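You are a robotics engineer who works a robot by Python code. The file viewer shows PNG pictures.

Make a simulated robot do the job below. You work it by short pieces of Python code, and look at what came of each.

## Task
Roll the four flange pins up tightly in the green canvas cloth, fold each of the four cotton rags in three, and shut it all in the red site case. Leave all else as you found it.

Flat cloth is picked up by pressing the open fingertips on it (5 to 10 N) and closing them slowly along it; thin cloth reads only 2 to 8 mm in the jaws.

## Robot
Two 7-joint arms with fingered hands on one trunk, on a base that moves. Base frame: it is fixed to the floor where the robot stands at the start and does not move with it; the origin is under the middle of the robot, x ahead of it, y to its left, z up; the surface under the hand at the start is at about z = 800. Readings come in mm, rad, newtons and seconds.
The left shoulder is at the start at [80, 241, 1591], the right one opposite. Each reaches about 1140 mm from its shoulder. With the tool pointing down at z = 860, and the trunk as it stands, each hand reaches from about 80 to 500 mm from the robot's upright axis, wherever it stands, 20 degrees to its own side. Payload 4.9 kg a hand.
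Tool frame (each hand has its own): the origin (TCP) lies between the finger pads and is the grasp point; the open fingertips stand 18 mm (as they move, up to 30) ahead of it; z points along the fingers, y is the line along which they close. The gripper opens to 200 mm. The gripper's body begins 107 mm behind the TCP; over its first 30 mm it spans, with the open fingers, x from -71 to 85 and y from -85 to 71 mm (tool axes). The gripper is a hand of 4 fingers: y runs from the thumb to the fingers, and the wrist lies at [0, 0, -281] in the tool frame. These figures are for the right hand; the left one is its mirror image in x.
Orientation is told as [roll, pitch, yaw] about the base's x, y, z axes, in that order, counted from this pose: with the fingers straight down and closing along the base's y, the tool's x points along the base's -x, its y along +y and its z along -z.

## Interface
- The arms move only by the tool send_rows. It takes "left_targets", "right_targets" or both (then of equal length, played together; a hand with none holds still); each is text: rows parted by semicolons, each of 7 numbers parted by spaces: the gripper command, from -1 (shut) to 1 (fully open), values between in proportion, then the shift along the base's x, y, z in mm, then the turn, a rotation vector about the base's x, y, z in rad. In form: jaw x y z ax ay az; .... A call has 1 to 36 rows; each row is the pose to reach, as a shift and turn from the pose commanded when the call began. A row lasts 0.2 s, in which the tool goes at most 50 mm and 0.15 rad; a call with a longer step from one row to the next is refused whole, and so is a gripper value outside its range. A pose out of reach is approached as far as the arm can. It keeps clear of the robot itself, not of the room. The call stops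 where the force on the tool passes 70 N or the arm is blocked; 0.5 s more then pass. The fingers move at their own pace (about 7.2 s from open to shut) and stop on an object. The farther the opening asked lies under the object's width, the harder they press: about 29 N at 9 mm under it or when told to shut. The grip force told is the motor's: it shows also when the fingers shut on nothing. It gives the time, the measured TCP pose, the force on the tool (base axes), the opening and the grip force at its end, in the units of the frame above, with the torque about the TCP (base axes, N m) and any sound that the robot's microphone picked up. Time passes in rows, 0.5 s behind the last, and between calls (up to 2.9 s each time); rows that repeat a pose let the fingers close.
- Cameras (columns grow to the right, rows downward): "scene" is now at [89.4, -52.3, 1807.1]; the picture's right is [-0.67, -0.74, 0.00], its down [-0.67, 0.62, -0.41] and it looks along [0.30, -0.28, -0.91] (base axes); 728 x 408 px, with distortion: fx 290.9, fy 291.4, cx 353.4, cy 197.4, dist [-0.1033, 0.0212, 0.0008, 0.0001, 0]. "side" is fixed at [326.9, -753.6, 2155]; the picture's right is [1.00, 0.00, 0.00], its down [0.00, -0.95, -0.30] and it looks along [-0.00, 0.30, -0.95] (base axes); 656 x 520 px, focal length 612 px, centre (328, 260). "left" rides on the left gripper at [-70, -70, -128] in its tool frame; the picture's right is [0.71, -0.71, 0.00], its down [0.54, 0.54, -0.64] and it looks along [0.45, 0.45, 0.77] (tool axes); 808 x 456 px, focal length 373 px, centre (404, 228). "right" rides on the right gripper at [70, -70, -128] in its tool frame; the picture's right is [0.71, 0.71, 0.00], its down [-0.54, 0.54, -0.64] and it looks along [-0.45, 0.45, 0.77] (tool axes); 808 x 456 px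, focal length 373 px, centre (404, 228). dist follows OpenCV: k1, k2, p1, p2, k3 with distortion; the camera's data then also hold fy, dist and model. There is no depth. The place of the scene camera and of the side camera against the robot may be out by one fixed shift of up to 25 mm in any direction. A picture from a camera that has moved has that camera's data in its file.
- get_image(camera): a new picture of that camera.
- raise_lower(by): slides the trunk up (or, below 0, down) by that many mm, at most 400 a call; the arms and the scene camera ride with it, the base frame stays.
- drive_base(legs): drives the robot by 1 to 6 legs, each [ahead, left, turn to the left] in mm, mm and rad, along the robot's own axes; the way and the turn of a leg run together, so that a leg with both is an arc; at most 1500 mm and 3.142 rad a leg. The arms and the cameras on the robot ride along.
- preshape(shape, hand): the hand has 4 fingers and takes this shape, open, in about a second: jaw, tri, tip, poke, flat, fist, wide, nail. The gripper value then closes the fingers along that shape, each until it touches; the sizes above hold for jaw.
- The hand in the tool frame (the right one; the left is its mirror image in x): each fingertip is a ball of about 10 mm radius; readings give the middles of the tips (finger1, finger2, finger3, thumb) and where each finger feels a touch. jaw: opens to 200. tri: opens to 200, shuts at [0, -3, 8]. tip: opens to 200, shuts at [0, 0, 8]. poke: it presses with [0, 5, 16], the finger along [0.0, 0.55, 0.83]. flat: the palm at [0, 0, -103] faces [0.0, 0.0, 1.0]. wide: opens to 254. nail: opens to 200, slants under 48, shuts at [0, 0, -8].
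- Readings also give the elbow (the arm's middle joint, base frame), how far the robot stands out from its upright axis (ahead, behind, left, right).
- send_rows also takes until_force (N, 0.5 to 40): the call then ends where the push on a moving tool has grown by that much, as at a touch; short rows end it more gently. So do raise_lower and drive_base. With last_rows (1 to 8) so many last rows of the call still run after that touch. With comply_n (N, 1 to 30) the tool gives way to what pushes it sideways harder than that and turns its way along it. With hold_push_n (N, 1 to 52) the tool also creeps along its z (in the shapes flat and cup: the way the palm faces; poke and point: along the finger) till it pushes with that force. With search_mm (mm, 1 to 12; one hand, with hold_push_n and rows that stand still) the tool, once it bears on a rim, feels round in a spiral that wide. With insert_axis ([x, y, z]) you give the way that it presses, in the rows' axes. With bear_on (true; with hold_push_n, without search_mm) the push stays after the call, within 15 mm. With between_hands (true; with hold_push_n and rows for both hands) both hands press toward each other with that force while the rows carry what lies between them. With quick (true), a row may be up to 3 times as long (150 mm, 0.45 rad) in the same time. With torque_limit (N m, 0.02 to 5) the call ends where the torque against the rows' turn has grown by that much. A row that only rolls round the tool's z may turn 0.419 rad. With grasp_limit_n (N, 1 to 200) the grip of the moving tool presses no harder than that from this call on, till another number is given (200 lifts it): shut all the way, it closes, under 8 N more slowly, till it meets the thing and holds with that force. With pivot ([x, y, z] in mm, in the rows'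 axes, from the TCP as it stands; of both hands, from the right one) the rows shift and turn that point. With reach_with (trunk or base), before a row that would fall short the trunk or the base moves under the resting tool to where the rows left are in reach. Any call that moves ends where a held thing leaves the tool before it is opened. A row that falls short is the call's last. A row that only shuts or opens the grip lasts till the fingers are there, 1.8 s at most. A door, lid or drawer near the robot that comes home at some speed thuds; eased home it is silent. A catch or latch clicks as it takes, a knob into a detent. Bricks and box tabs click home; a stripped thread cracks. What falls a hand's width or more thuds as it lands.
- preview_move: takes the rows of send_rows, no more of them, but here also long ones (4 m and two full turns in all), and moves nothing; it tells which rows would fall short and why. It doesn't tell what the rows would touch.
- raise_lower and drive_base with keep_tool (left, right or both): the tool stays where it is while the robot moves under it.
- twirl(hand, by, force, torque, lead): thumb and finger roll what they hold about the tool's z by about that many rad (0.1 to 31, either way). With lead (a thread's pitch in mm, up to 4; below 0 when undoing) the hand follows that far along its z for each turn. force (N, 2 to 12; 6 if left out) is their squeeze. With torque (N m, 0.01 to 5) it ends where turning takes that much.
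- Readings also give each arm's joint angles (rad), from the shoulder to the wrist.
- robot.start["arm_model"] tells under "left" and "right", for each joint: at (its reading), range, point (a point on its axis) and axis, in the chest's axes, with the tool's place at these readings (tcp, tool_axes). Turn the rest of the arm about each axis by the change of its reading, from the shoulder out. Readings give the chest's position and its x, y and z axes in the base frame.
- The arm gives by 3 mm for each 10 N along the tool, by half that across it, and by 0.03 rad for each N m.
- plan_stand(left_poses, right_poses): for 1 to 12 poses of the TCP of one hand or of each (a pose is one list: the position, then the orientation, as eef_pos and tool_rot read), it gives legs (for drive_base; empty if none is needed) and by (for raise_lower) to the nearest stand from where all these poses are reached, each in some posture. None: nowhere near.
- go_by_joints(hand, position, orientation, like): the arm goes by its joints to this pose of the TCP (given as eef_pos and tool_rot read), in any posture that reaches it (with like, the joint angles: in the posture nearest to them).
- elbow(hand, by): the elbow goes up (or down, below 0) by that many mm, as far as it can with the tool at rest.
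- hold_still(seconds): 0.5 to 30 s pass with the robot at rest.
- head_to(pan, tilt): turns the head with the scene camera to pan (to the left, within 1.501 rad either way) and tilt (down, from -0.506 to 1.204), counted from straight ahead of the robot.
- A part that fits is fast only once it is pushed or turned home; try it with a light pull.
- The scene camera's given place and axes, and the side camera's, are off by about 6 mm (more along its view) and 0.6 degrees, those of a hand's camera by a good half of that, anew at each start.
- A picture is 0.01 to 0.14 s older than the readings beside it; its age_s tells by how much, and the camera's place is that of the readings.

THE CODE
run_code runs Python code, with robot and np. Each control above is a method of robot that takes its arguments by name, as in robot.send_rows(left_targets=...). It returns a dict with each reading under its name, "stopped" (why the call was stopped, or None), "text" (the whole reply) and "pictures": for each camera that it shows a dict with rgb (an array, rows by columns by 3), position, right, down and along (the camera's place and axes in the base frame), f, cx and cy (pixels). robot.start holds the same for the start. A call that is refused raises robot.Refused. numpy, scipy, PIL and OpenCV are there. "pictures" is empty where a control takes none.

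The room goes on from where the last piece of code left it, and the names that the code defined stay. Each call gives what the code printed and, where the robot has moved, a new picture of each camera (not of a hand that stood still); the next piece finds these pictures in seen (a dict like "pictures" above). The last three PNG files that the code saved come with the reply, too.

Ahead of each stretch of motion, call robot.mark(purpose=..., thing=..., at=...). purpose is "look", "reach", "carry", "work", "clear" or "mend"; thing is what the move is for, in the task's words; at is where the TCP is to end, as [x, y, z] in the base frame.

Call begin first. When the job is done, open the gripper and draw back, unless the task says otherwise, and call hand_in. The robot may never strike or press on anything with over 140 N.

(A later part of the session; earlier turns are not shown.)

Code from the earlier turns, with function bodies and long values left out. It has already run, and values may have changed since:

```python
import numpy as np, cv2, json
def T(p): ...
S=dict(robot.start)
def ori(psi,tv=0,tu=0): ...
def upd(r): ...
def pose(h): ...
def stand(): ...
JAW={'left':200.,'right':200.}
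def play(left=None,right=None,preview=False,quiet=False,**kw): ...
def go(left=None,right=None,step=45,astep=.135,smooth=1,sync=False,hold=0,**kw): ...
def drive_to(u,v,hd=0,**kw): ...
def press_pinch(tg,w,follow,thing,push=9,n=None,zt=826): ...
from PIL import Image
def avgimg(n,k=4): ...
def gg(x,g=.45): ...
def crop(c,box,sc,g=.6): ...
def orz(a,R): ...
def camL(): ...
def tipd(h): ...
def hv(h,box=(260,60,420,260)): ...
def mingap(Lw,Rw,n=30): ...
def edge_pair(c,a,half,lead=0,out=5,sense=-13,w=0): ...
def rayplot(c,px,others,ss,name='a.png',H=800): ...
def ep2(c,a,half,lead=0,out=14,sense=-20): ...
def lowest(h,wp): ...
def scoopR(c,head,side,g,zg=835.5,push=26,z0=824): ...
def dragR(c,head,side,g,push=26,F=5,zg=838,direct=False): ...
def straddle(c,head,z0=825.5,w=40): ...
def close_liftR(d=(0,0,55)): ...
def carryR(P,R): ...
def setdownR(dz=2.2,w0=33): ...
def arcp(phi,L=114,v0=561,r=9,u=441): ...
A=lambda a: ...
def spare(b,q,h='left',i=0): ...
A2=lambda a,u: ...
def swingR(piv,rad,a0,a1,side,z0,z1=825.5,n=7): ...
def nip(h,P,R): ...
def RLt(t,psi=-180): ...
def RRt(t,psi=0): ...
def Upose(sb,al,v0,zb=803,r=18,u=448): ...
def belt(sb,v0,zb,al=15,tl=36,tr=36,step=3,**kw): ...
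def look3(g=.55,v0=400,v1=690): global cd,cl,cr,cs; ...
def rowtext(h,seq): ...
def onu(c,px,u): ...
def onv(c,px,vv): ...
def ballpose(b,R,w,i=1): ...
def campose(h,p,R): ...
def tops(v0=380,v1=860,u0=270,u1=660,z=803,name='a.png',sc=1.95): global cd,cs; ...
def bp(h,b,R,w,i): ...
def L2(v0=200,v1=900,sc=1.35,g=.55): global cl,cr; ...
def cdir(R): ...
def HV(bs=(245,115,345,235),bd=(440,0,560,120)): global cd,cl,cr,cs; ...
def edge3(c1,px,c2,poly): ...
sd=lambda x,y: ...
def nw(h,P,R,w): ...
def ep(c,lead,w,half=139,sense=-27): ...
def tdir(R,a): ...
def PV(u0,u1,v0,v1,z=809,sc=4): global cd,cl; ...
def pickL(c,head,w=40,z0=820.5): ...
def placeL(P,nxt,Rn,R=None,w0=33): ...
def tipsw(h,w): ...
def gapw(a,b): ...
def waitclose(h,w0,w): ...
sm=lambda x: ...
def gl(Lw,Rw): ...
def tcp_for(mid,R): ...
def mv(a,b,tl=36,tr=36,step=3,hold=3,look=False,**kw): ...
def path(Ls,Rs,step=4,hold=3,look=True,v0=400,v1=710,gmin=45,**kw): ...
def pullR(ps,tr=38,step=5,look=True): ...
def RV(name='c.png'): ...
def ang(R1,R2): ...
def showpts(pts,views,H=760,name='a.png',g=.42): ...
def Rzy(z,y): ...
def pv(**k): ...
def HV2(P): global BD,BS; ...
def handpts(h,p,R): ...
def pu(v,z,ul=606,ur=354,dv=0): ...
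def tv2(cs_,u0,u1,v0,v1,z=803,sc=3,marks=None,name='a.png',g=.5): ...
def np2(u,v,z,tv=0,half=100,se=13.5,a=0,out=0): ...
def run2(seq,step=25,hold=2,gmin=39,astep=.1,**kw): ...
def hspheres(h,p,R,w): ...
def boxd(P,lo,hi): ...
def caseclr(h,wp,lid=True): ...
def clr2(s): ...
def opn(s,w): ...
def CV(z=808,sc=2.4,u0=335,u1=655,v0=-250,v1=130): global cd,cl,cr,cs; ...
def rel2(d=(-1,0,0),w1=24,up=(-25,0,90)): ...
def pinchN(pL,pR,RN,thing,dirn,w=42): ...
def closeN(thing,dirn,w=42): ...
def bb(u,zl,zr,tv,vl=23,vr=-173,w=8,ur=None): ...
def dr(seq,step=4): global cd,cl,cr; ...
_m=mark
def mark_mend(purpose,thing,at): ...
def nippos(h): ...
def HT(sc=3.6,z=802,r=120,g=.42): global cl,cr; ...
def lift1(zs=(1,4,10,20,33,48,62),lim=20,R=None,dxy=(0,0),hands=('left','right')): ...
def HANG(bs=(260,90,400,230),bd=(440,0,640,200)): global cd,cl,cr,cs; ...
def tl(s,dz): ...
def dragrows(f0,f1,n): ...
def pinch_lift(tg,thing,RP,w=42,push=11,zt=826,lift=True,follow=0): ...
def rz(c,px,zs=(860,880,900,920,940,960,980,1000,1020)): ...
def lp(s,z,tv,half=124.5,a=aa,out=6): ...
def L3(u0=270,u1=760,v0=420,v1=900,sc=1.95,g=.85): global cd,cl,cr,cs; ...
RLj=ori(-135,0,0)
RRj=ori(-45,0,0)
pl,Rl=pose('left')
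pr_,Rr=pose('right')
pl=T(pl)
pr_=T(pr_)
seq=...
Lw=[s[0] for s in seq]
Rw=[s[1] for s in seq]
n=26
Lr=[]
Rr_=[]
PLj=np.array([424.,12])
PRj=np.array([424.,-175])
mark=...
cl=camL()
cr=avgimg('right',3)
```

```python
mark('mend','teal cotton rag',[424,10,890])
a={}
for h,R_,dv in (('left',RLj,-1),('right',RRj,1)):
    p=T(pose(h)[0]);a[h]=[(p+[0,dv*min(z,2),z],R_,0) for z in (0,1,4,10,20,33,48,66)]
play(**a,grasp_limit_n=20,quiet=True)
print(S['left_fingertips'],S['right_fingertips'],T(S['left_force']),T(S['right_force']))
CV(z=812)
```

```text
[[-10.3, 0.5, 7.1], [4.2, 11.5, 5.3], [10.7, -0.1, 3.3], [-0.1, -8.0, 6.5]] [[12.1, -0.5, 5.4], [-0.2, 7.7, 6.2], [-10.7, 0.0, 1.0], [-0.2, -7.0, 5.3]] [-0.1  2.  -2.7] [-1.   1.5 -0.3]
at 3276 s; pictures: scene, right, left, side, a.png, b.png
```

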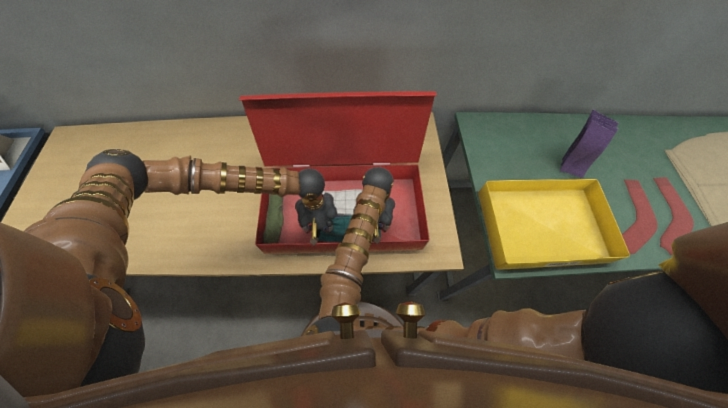

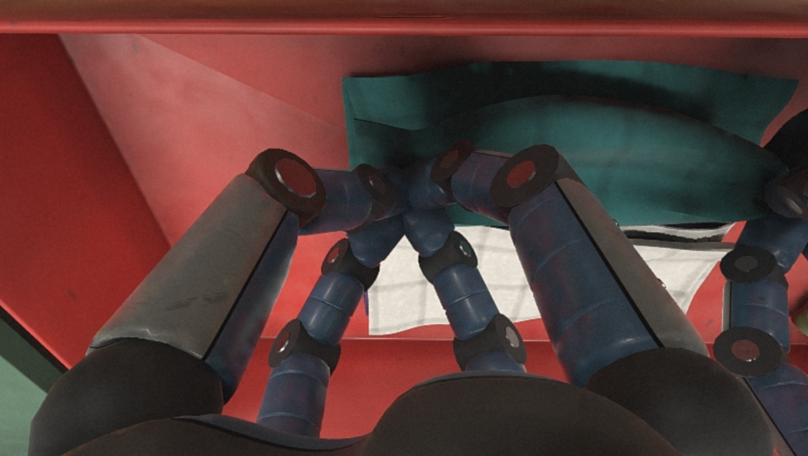

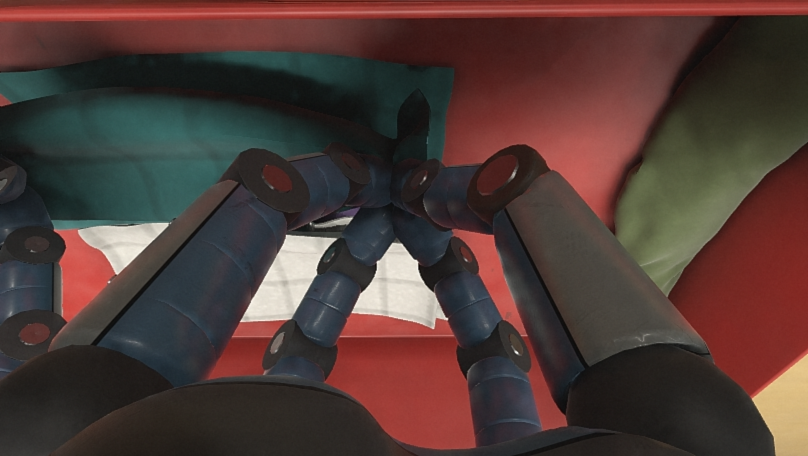

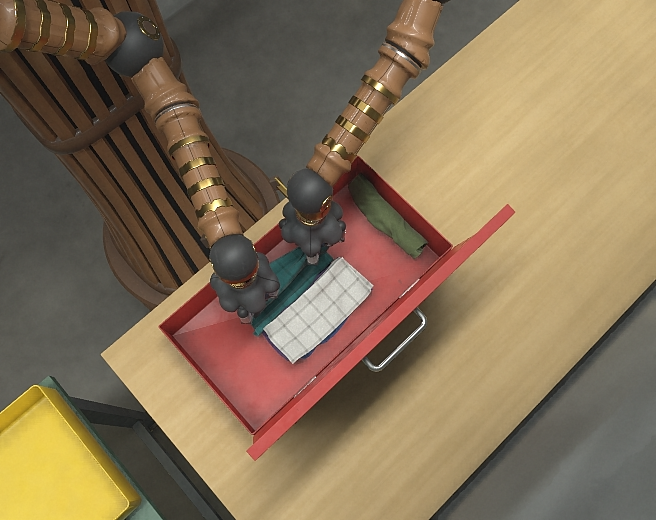

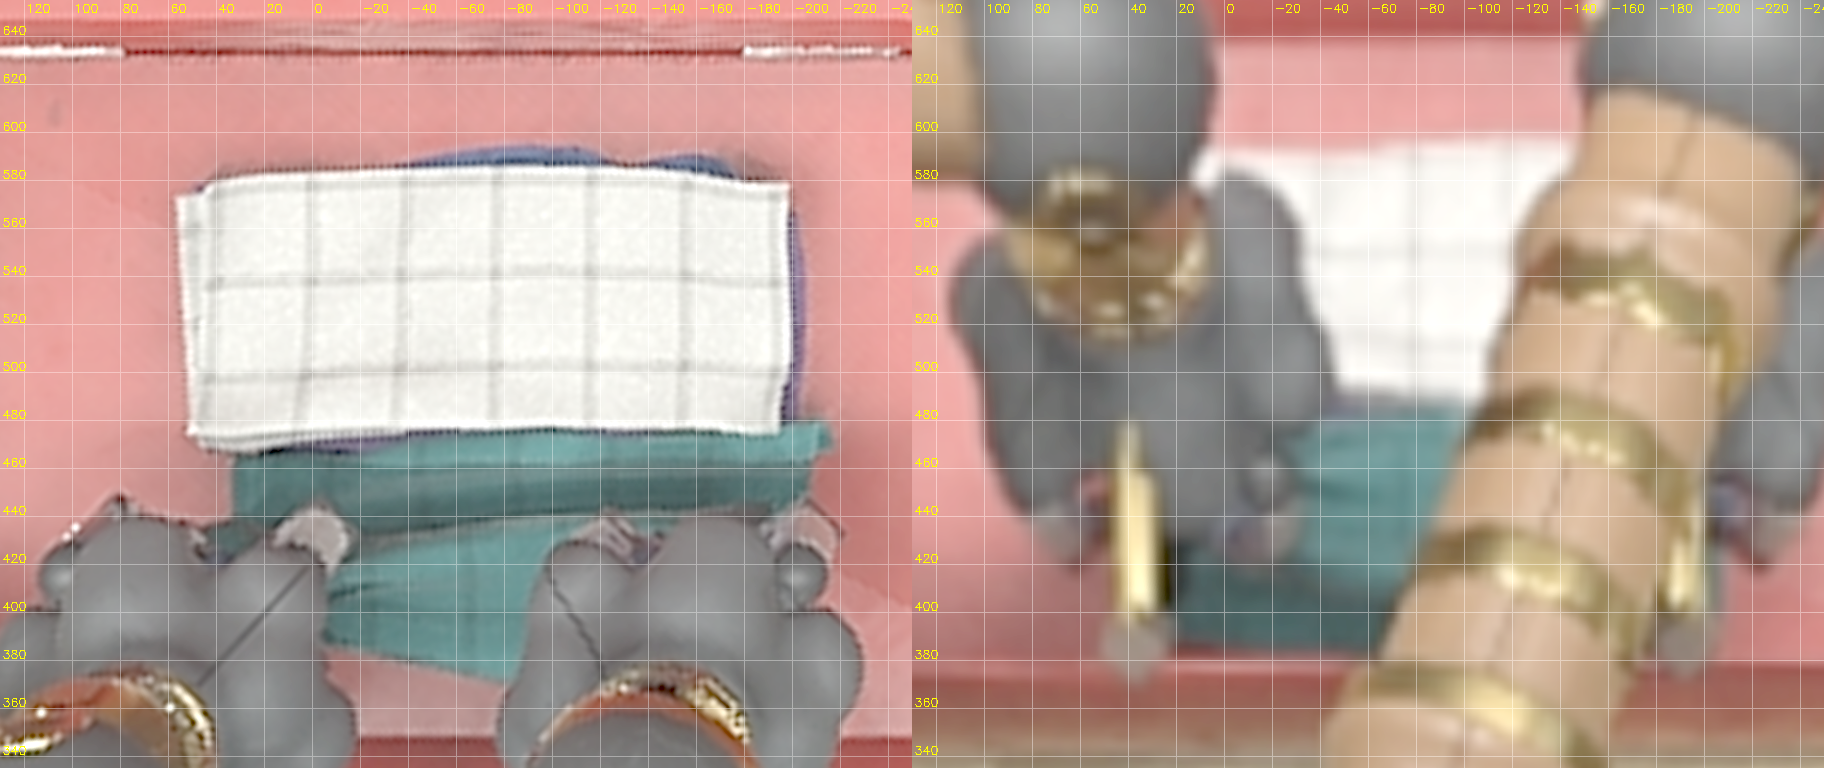

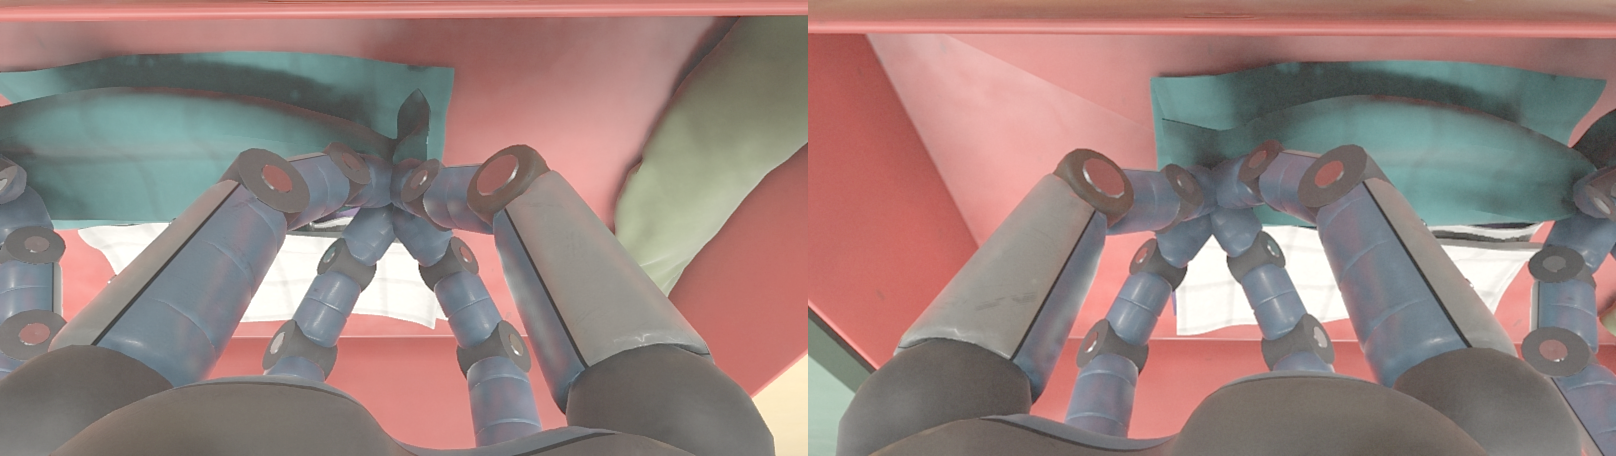

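```python
def jp(u,v,z,tv=0,half=90,a=0,w=0):
    d=np.array([-np.sin(np.radians(a)),np.cos(np.radians(a)),0])*half;c=np.array([u,v,z],float)
    return nw('left',c+d,orz(a,ori(-135,tv,0)),w),nw('right',c-d,orz(a,ori(-45,tv,0)),w)
def runj(seq,step=30,hold=0,**kw):
    Lw=[s[0] for s in seq];Rw=[s[1] for s in seq];s=pv(left=Lw,right=Rw,sync=True);assert s=='OK',s
    r=go(left=Lw,right=Rw,sync=True,step=step,astep=.1,hold=hold,quiet=True,**kw)
    print('FL',T(S['left_force']),'FR',T(S['right_force']),r.get('stopped'));return r
pl=T(pose('left')[0]);pr_=T(pose('right')[0]);print(pl,pr_)
vc=(pl[1]+pr_[1])/2;hf=(pl[1]-pr_[1])/2-1
mark('mend','teal cotton rag',[480,10,1235])
runj([jp(422,vc,980,0,hf),jp(420,vc,1100,0,hf),jp(445,vc,1170,-4,hf),jp(480,vc,1228,-10,hf)],step=30)
HANG(bs=(260,90,400,230),bd=(190,170,390,370))
```

```text
[423.8  10.  886.1] [ 423.9 -172.4  883.9]
STOPPED: stopped in row 5 (right hand): the held thing left the tool; the commanded pose is now the measured one
FL [-1.   1.5 -2.6] FR [-1.5  0.4 -0.9] stopped in row 5 (right hand): the held thing left the tool; the commanded pose is now the measured one
at 3278 s; pictures: scene, right, left, side, b.png, a.png
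```

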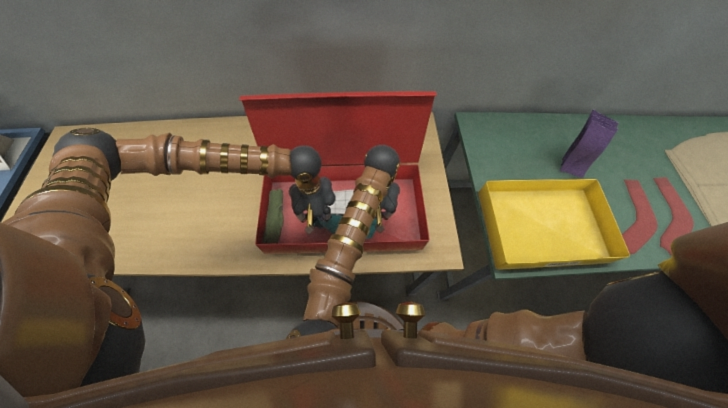

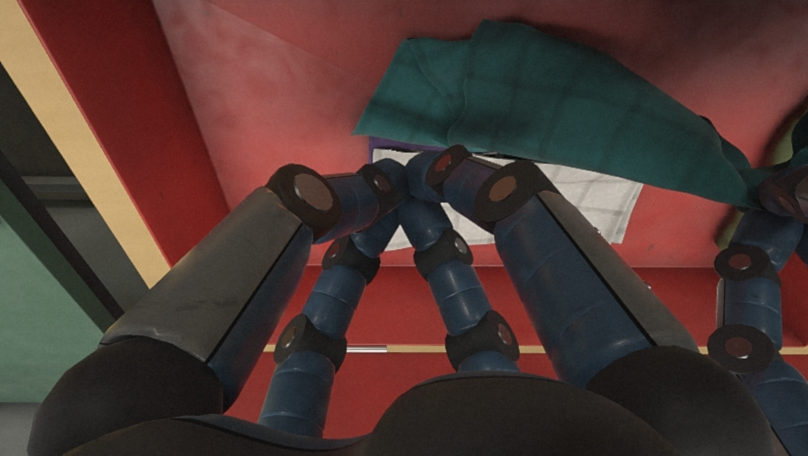

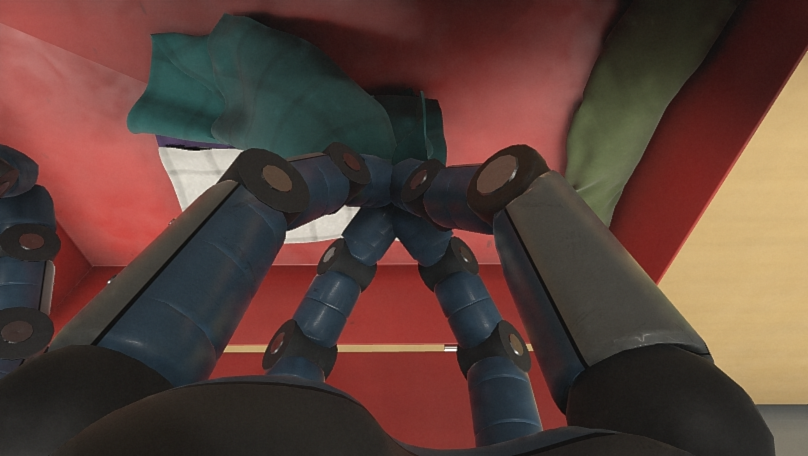

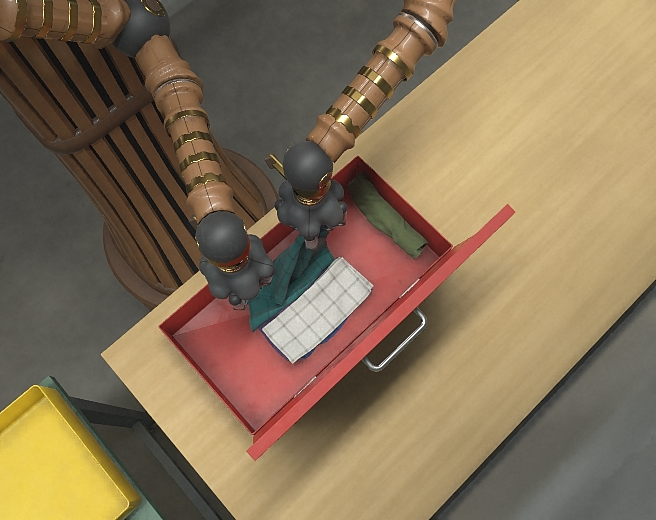

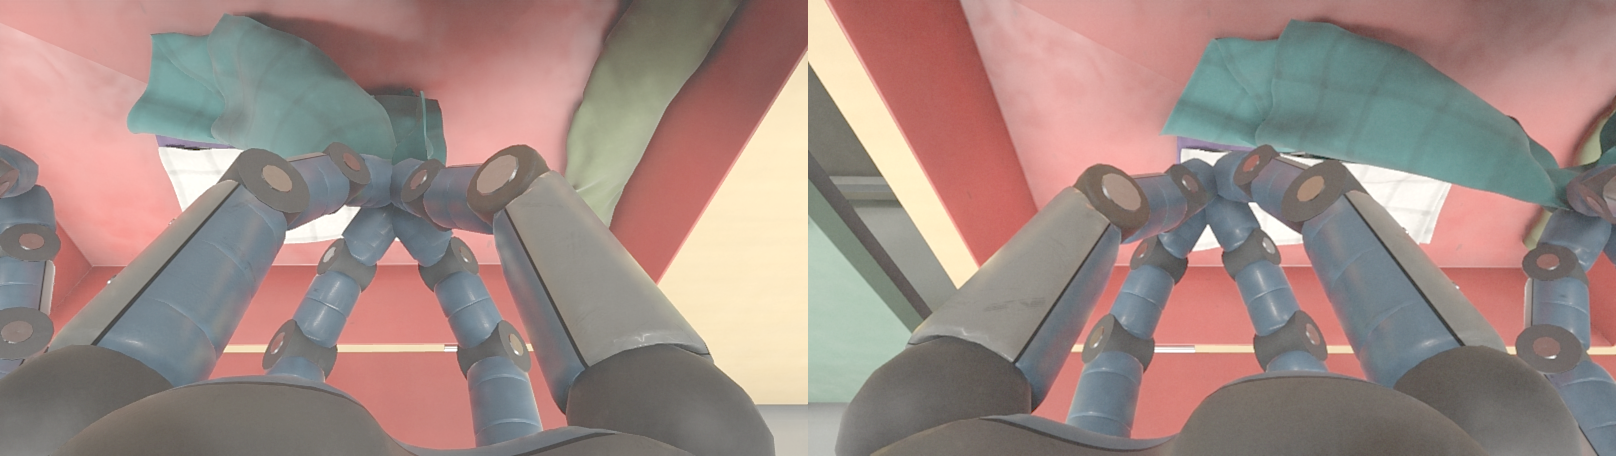

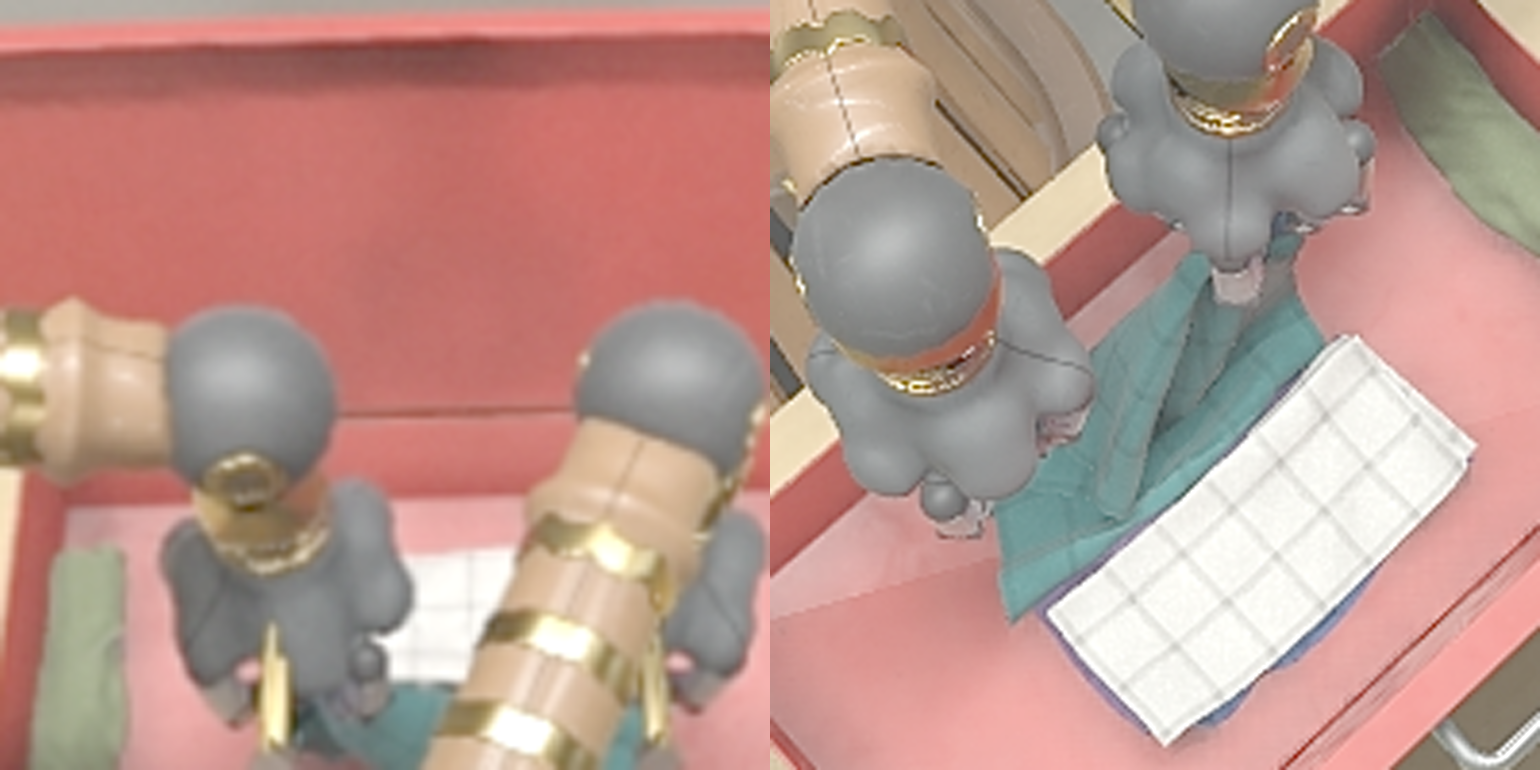

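```python
print(stand())
for h in ('left','right'):
    p,R=pose(h)
    print(h,np.round(T(p),1),np.round(tipd(h),1))
CV(830)
```

```text
(np.float64(-51.417688718541186), np.float64(-108.51244761244307), np.float64(-1.099271672936824), 1600.5)
left [422.8   9.7 984.1] 20.0
right [ 421.9 -171.7  983.8] 18.3
at 3278 s; pictures: a.png, b.png
```

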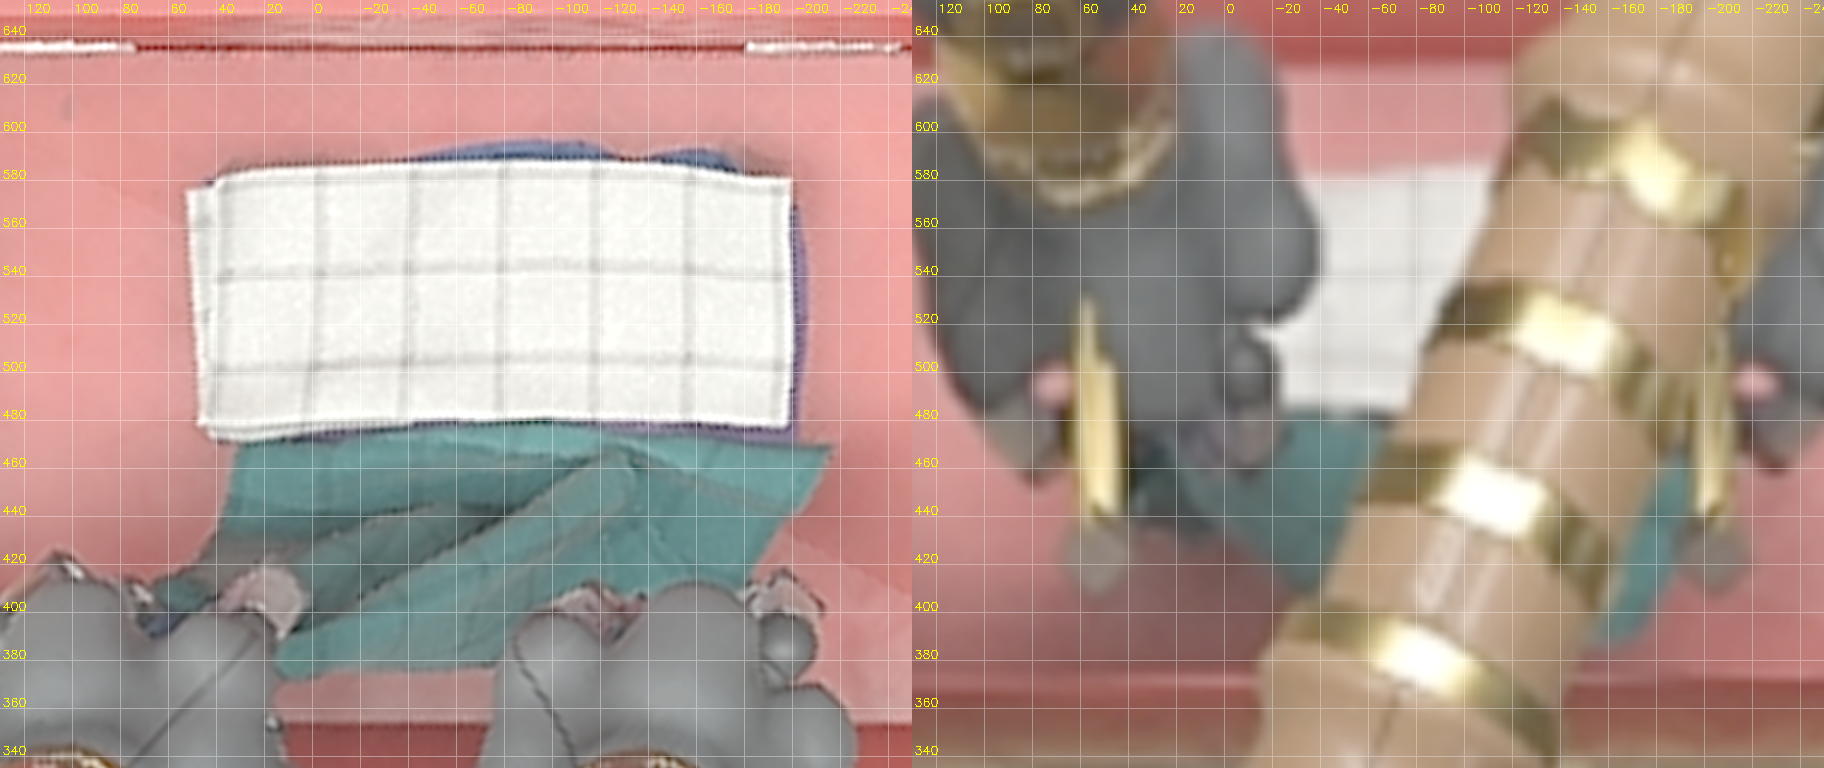

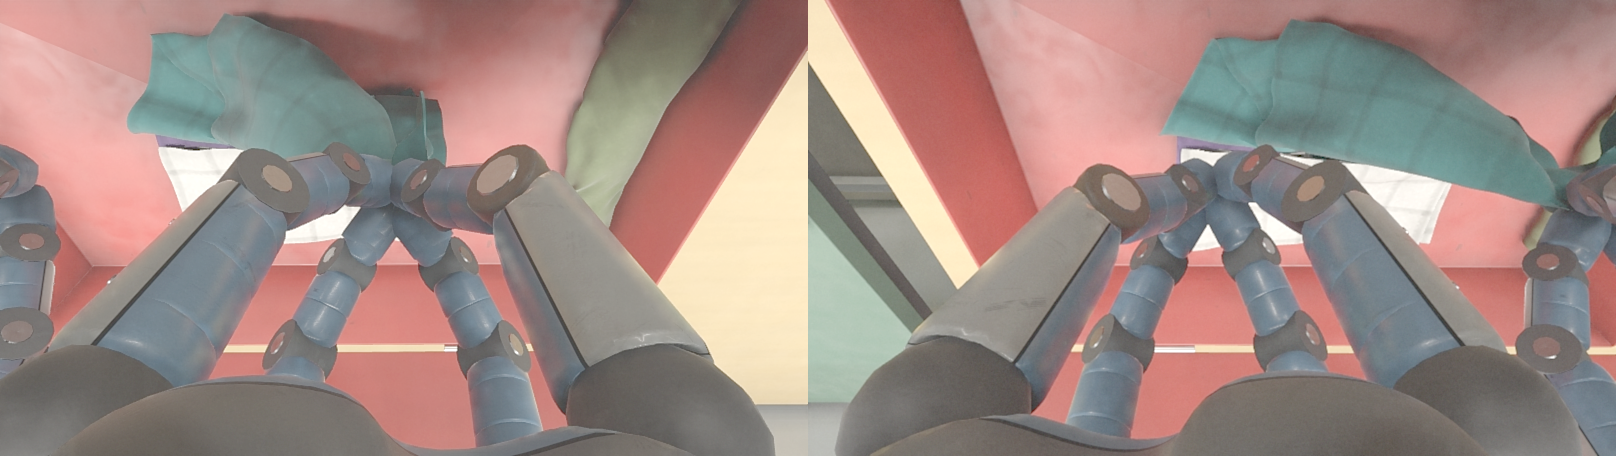

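```python
print(JAW)
print(T(S['right_elbow']),T(S['left_elbow']))
```

```text
{'left': np.int64(0), 'right': np.int64(0)}
[  27.2  -33.8 1282. ] [ 348.6  387.3 1415. ]
at 3278 s; pictures: none, as the robot has not moved
```

```python
RL=pose('left')[1];RR=pose('right')[1]
Lw=[((420,5,1080),RL,0),((425,10,1200),RL,0),((440,40,1290),RL,0)]
Rw=[((420,-230,1060),RR,0),((420,-320,1130),ori(-60),0),((430,-380,1160),ori(-76),0)]
print(pv(left=Lw,right=Rw,sync=True));print(mingap(Lw,Rw,10))
print([ {k:round(v) for k,v in caseclr('left',w).items()} for w in Lw])
print([ {k:round(v) for k,v in caseclr('right',w).items()} for w in Rw])
print(S['right_joint angles'],S['left_joint angles'])
```

```text
OK
[(103, 187), (120, 203), (143, 227), (168, 255), (195, 286), (225, 320), (256, 358), (292, 398), (320, 430), (329, 440)]
[{'front': 155, 'back': 198, 'left': 198, 'right': 303, 'floor': 257, 'roll': 227, 'lid': 154, 'skirt': 173}, {'front': 274, 'back': 300, 'left': 300, 'right': 383, 'floor': 377, 'roll': 343, 'lid': 170, 'skirt': 157}, {'front': 364, 'back': 380, 'left': 376, 'right': 470, 'floor': 467, 'roll': 429, 'lid': 176, 'skirt': 157}]
[{'front': 135, 'back': 182, 'left': 379, 'right': 139, 'floor': 237, 'roll': 355, 'lid': 151, 'skirt': 136}, {'front': 205, 'back': 263, 'left': 472, 'right': 203, 'floor': 307, 'roll': 453, 'lid': 192, 'skirt': 180}, {'front': 240, 'back': 301, 'left': 528, 'right': 233, 'floor': 338, 'roll': 508, 'lid': 180, 'skirt': 161}]
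[-1.691, 0.808, 1.918, 1.96, -0.744, -1.602, -1.196] [0.78, 1.194, -2.159, 2.023, 0.941, -1.271, 0.696]
at 3278 s; pictures: scene, side
```

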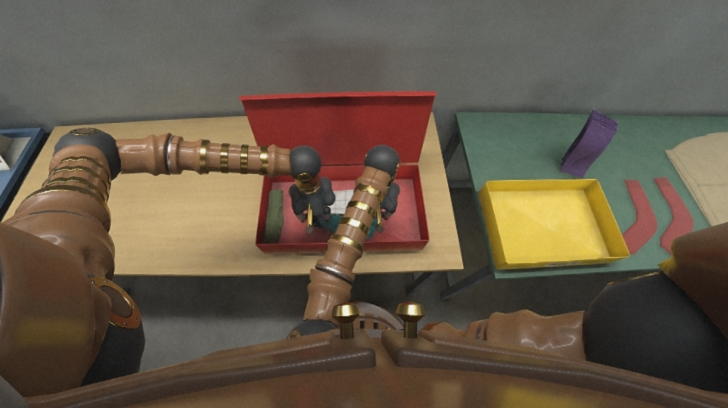

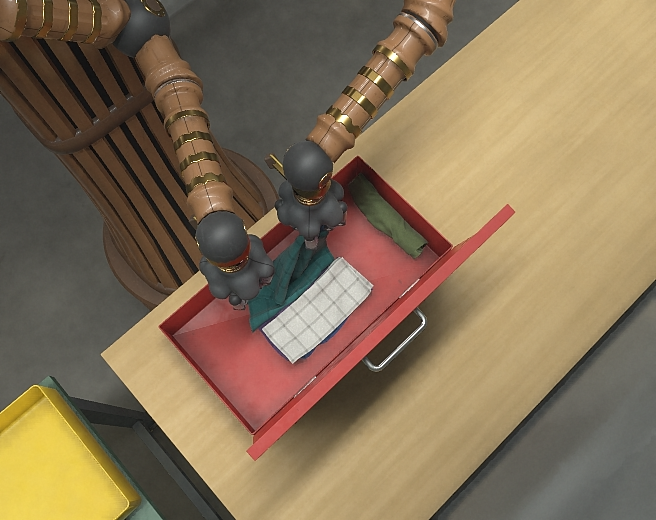

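```python
mark('mend','teal cotton rag',[440,40,1290])
r=go(left=Lw,right=Rw,sync=True,step=20,astep=.1,hold=2,quiet=True,grasp_limit_n=25)
print(tipd('left'),T(S['right_elbow']))
cs=avgimg('scene',5);cd=avgimg('side',5);cl=camL();cr=avgimg('right',3)
Image.fromarray(np.hstack([gg(cl['rgb'],.5),gg(cr['rgb'],.5)])).save('b.png')
```

```text
20.3 [ 245.8  -10.  1413. ]
at 3290 s; pictures: scene, right, left, side, b.png
```

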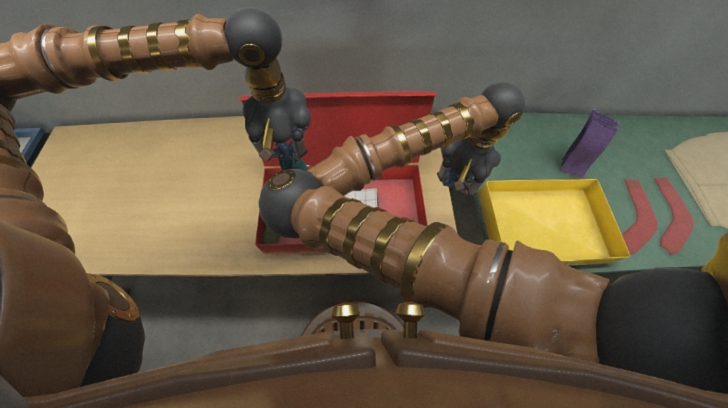

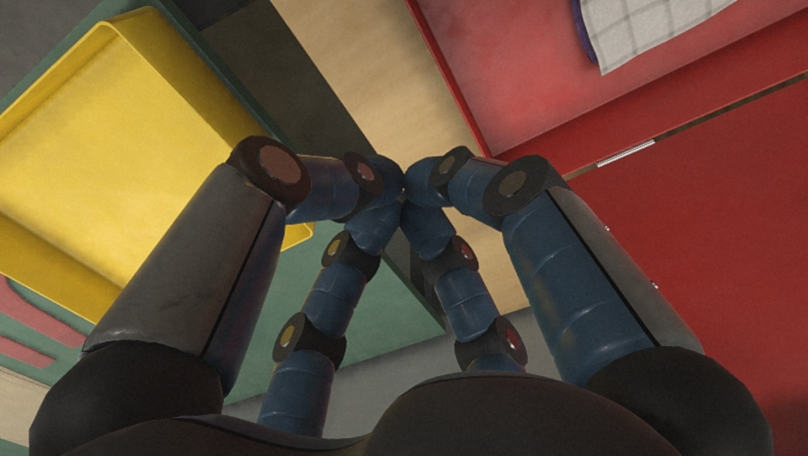

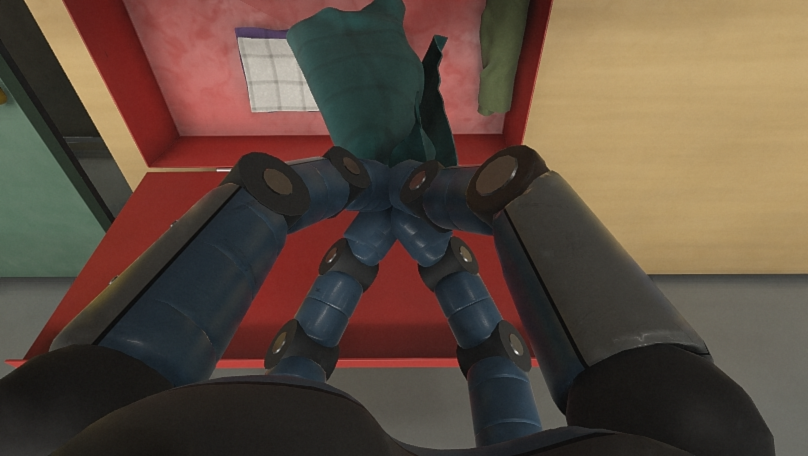

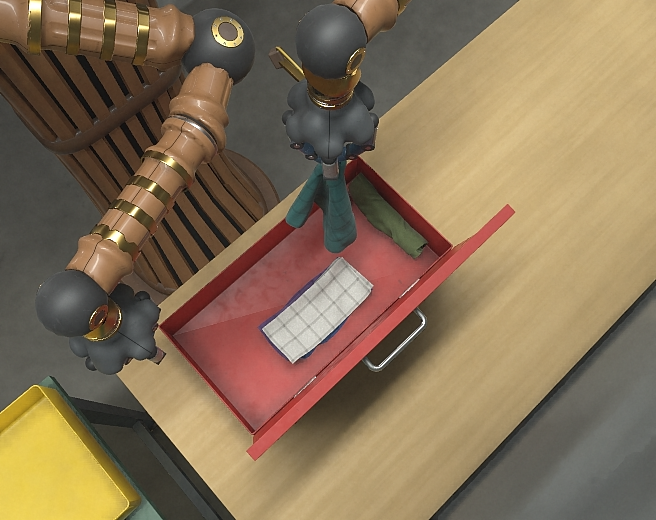

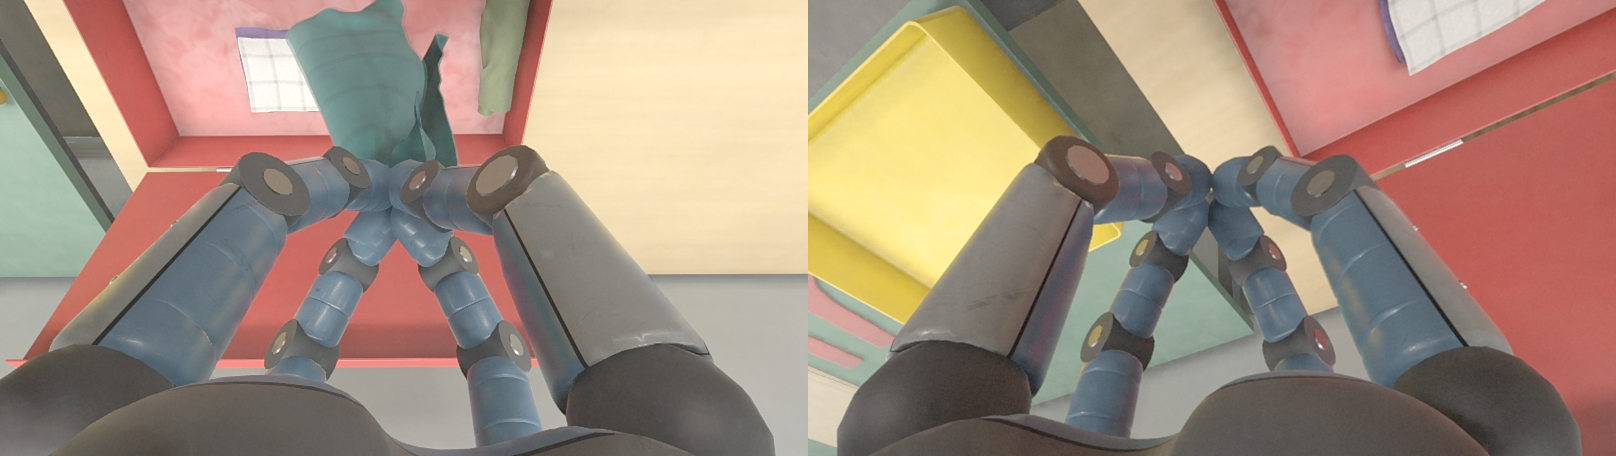

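```python
upd(robot.elbow(hand='right',by=-200))
print(T(S['right_elbow']),S['right_joint angles'])
cs=avgimg('scene',5);cd=avgimg('side',5);cl=camL();cr=avgimg('right',3)
Image.fromarray(np.hstack([crop(cs,(220,90,360,230),5.5,.5),crop(cd,(240,120,400,280),4.8125,.5)])).save('a.png')
```

```text
[ 190.6  -76.1 1289. ] [-1.162, 0.803, 1.614, 2.276, -0.918, -2.012, -1.248]
at 3301 s; pictures: scene, side, a.png
```

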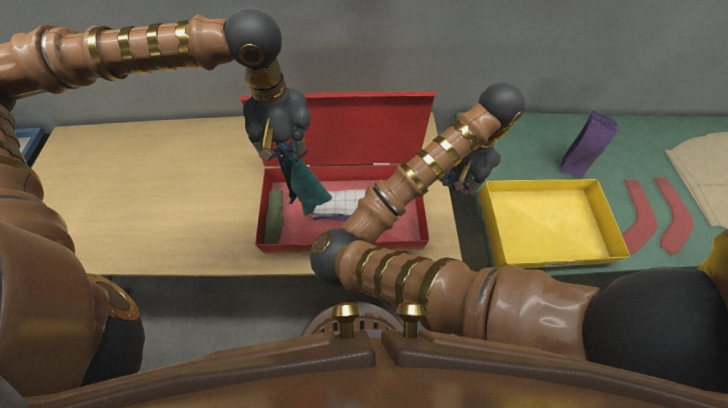

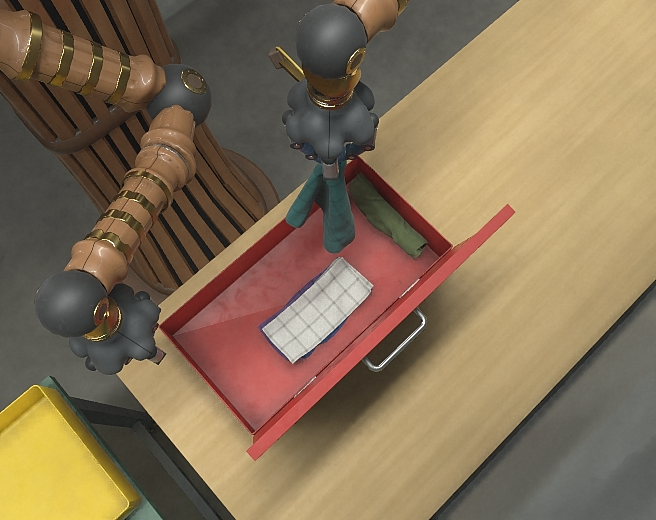

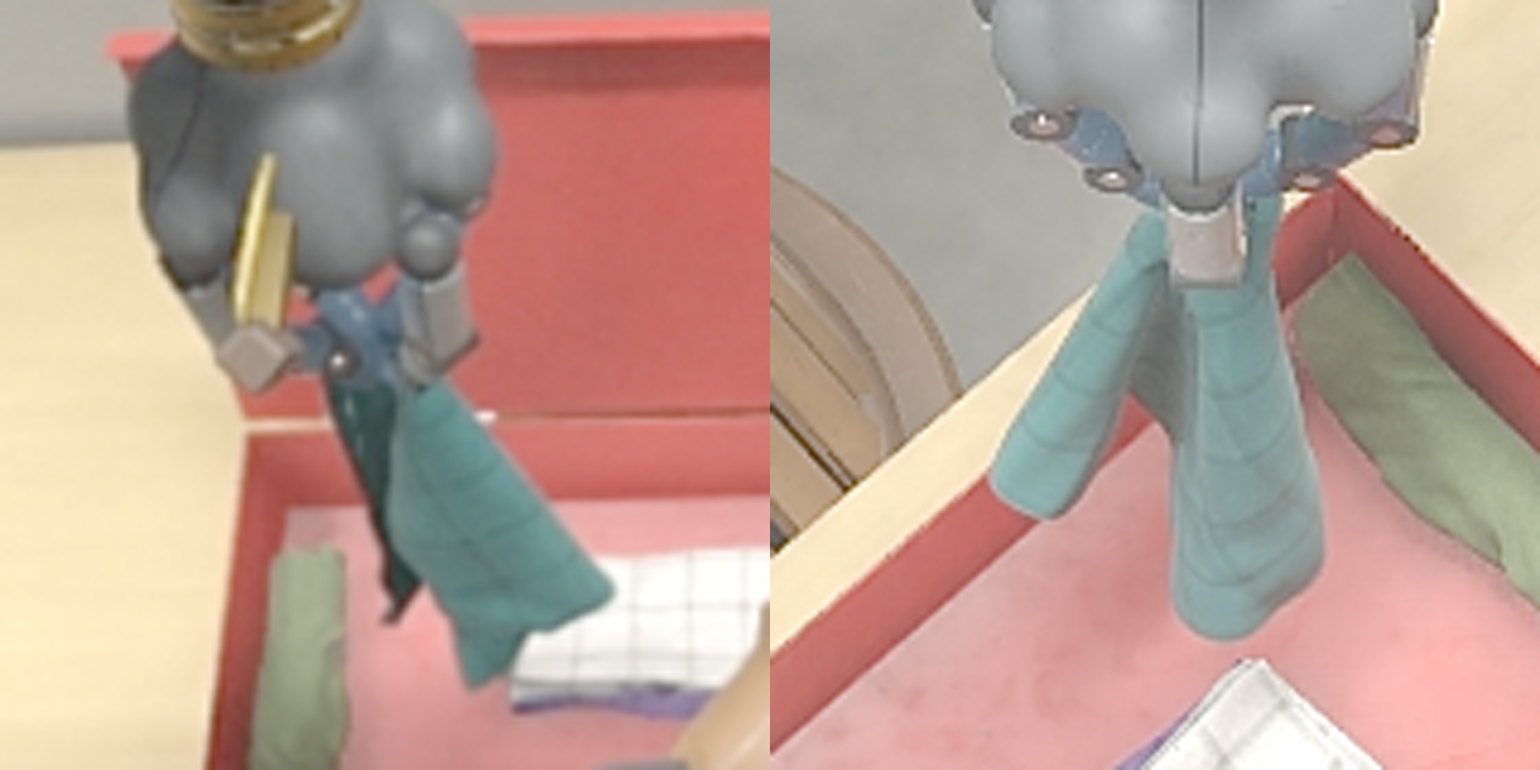

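```python
mark('mend','teal cotton rag',[440,750,1290])
r=drive_to(-50,600,0)
print(stand(),tipd('left'),T(pose('left')[0]),T(pose('right')[0]))
cs=avgimg('scene',5);cd=avgimg('side',5);cl=camL();cr=avgimg('right',3)
Image.fromarray(np.hstack([crop(cs,(220,90,360,230),5.5,.5),crop(cd,(456,0,656,200),3.85,.5)])).save('a.png')
```

```text
left T [ 441.   764.8 1290.2] psi,tv,tu [-134.     0.     0.4] F [-1.   1.6 -1.4] w 10.1 g 25.3 q [0.88, 1.55, -1.64, 2.33, 1.5, -1.55, 0.69]
right T [ 437.8  344.4 1159.5] psi,tv,tu [-74.9   0.2   0.2] F [-0.9 -0.1  0. ] w 11.3 g 2.4 q [-1.16, 0.8, 1.62, 2.28, -0.92, -2.01, -1.25]
t 3306.2 stand [ -49.2  606.2   -0.2 1601. ]
(np.float64(-49.18692860148153), np.float64(606.158829066073), np.float64(-0.23983498024058833), 1601.0) 20.4 [ 441.   764.8 1290.2] [ 437.8  344.4 1159.5]
at 3314 s; pictures: scene, right, left, side, a.png
```

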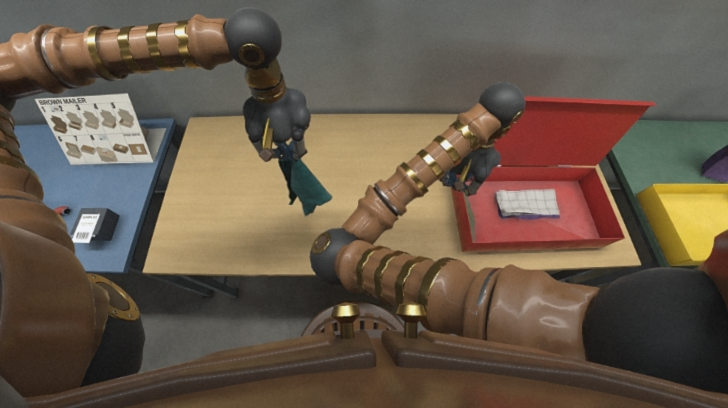

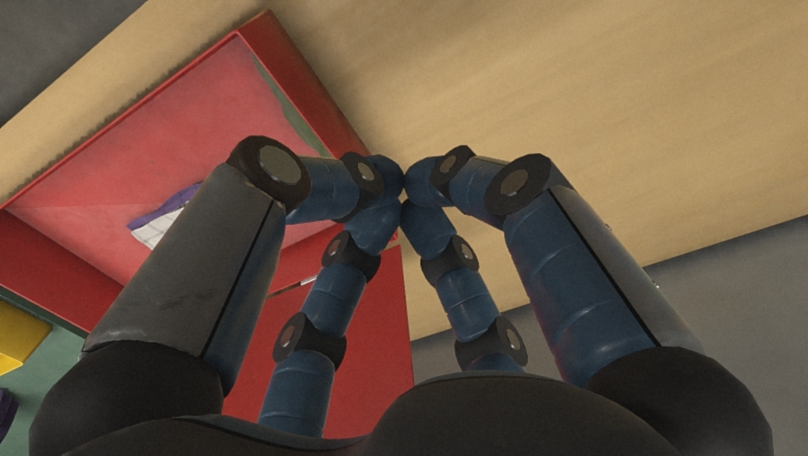

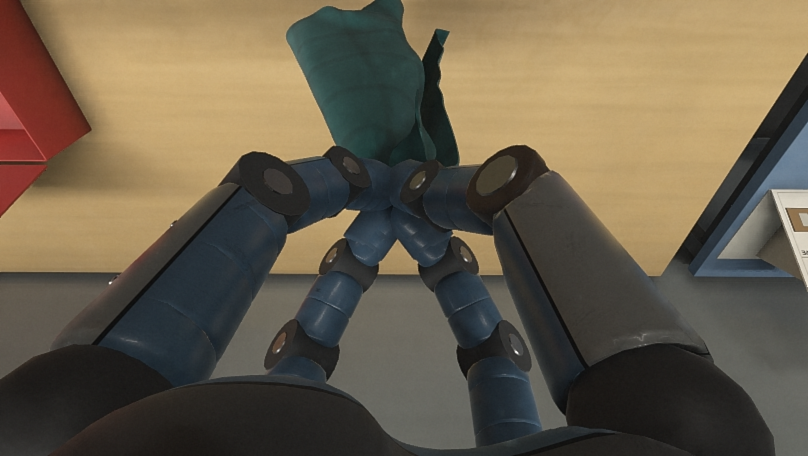

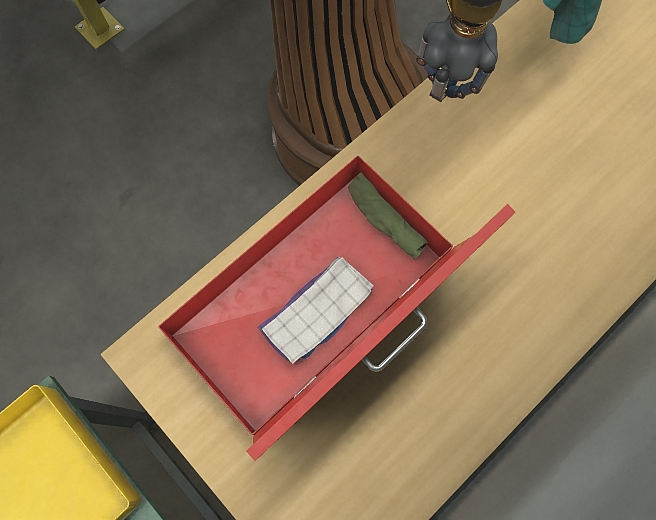

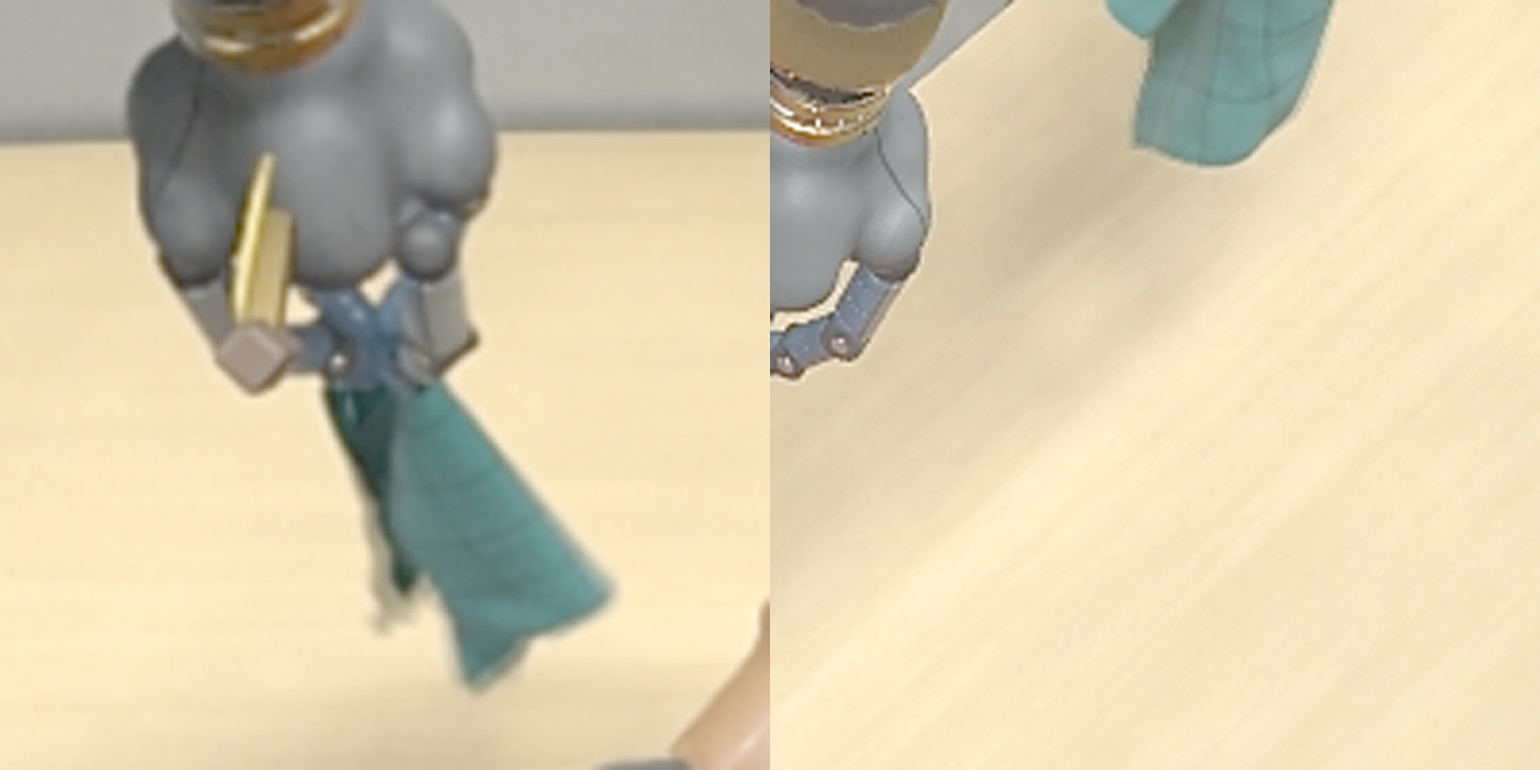

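```python
cs=avgimg('scene',8);cd=avgimg('side',5);cl=camL()
Image.fromarray(np.hstack([crop(cs,(265,145,345,225),10,.45),crop(cl,(270,0,470,200),4,.4)])).save('a.png')
```

```text
at 3322 s; pictures: a.png
```

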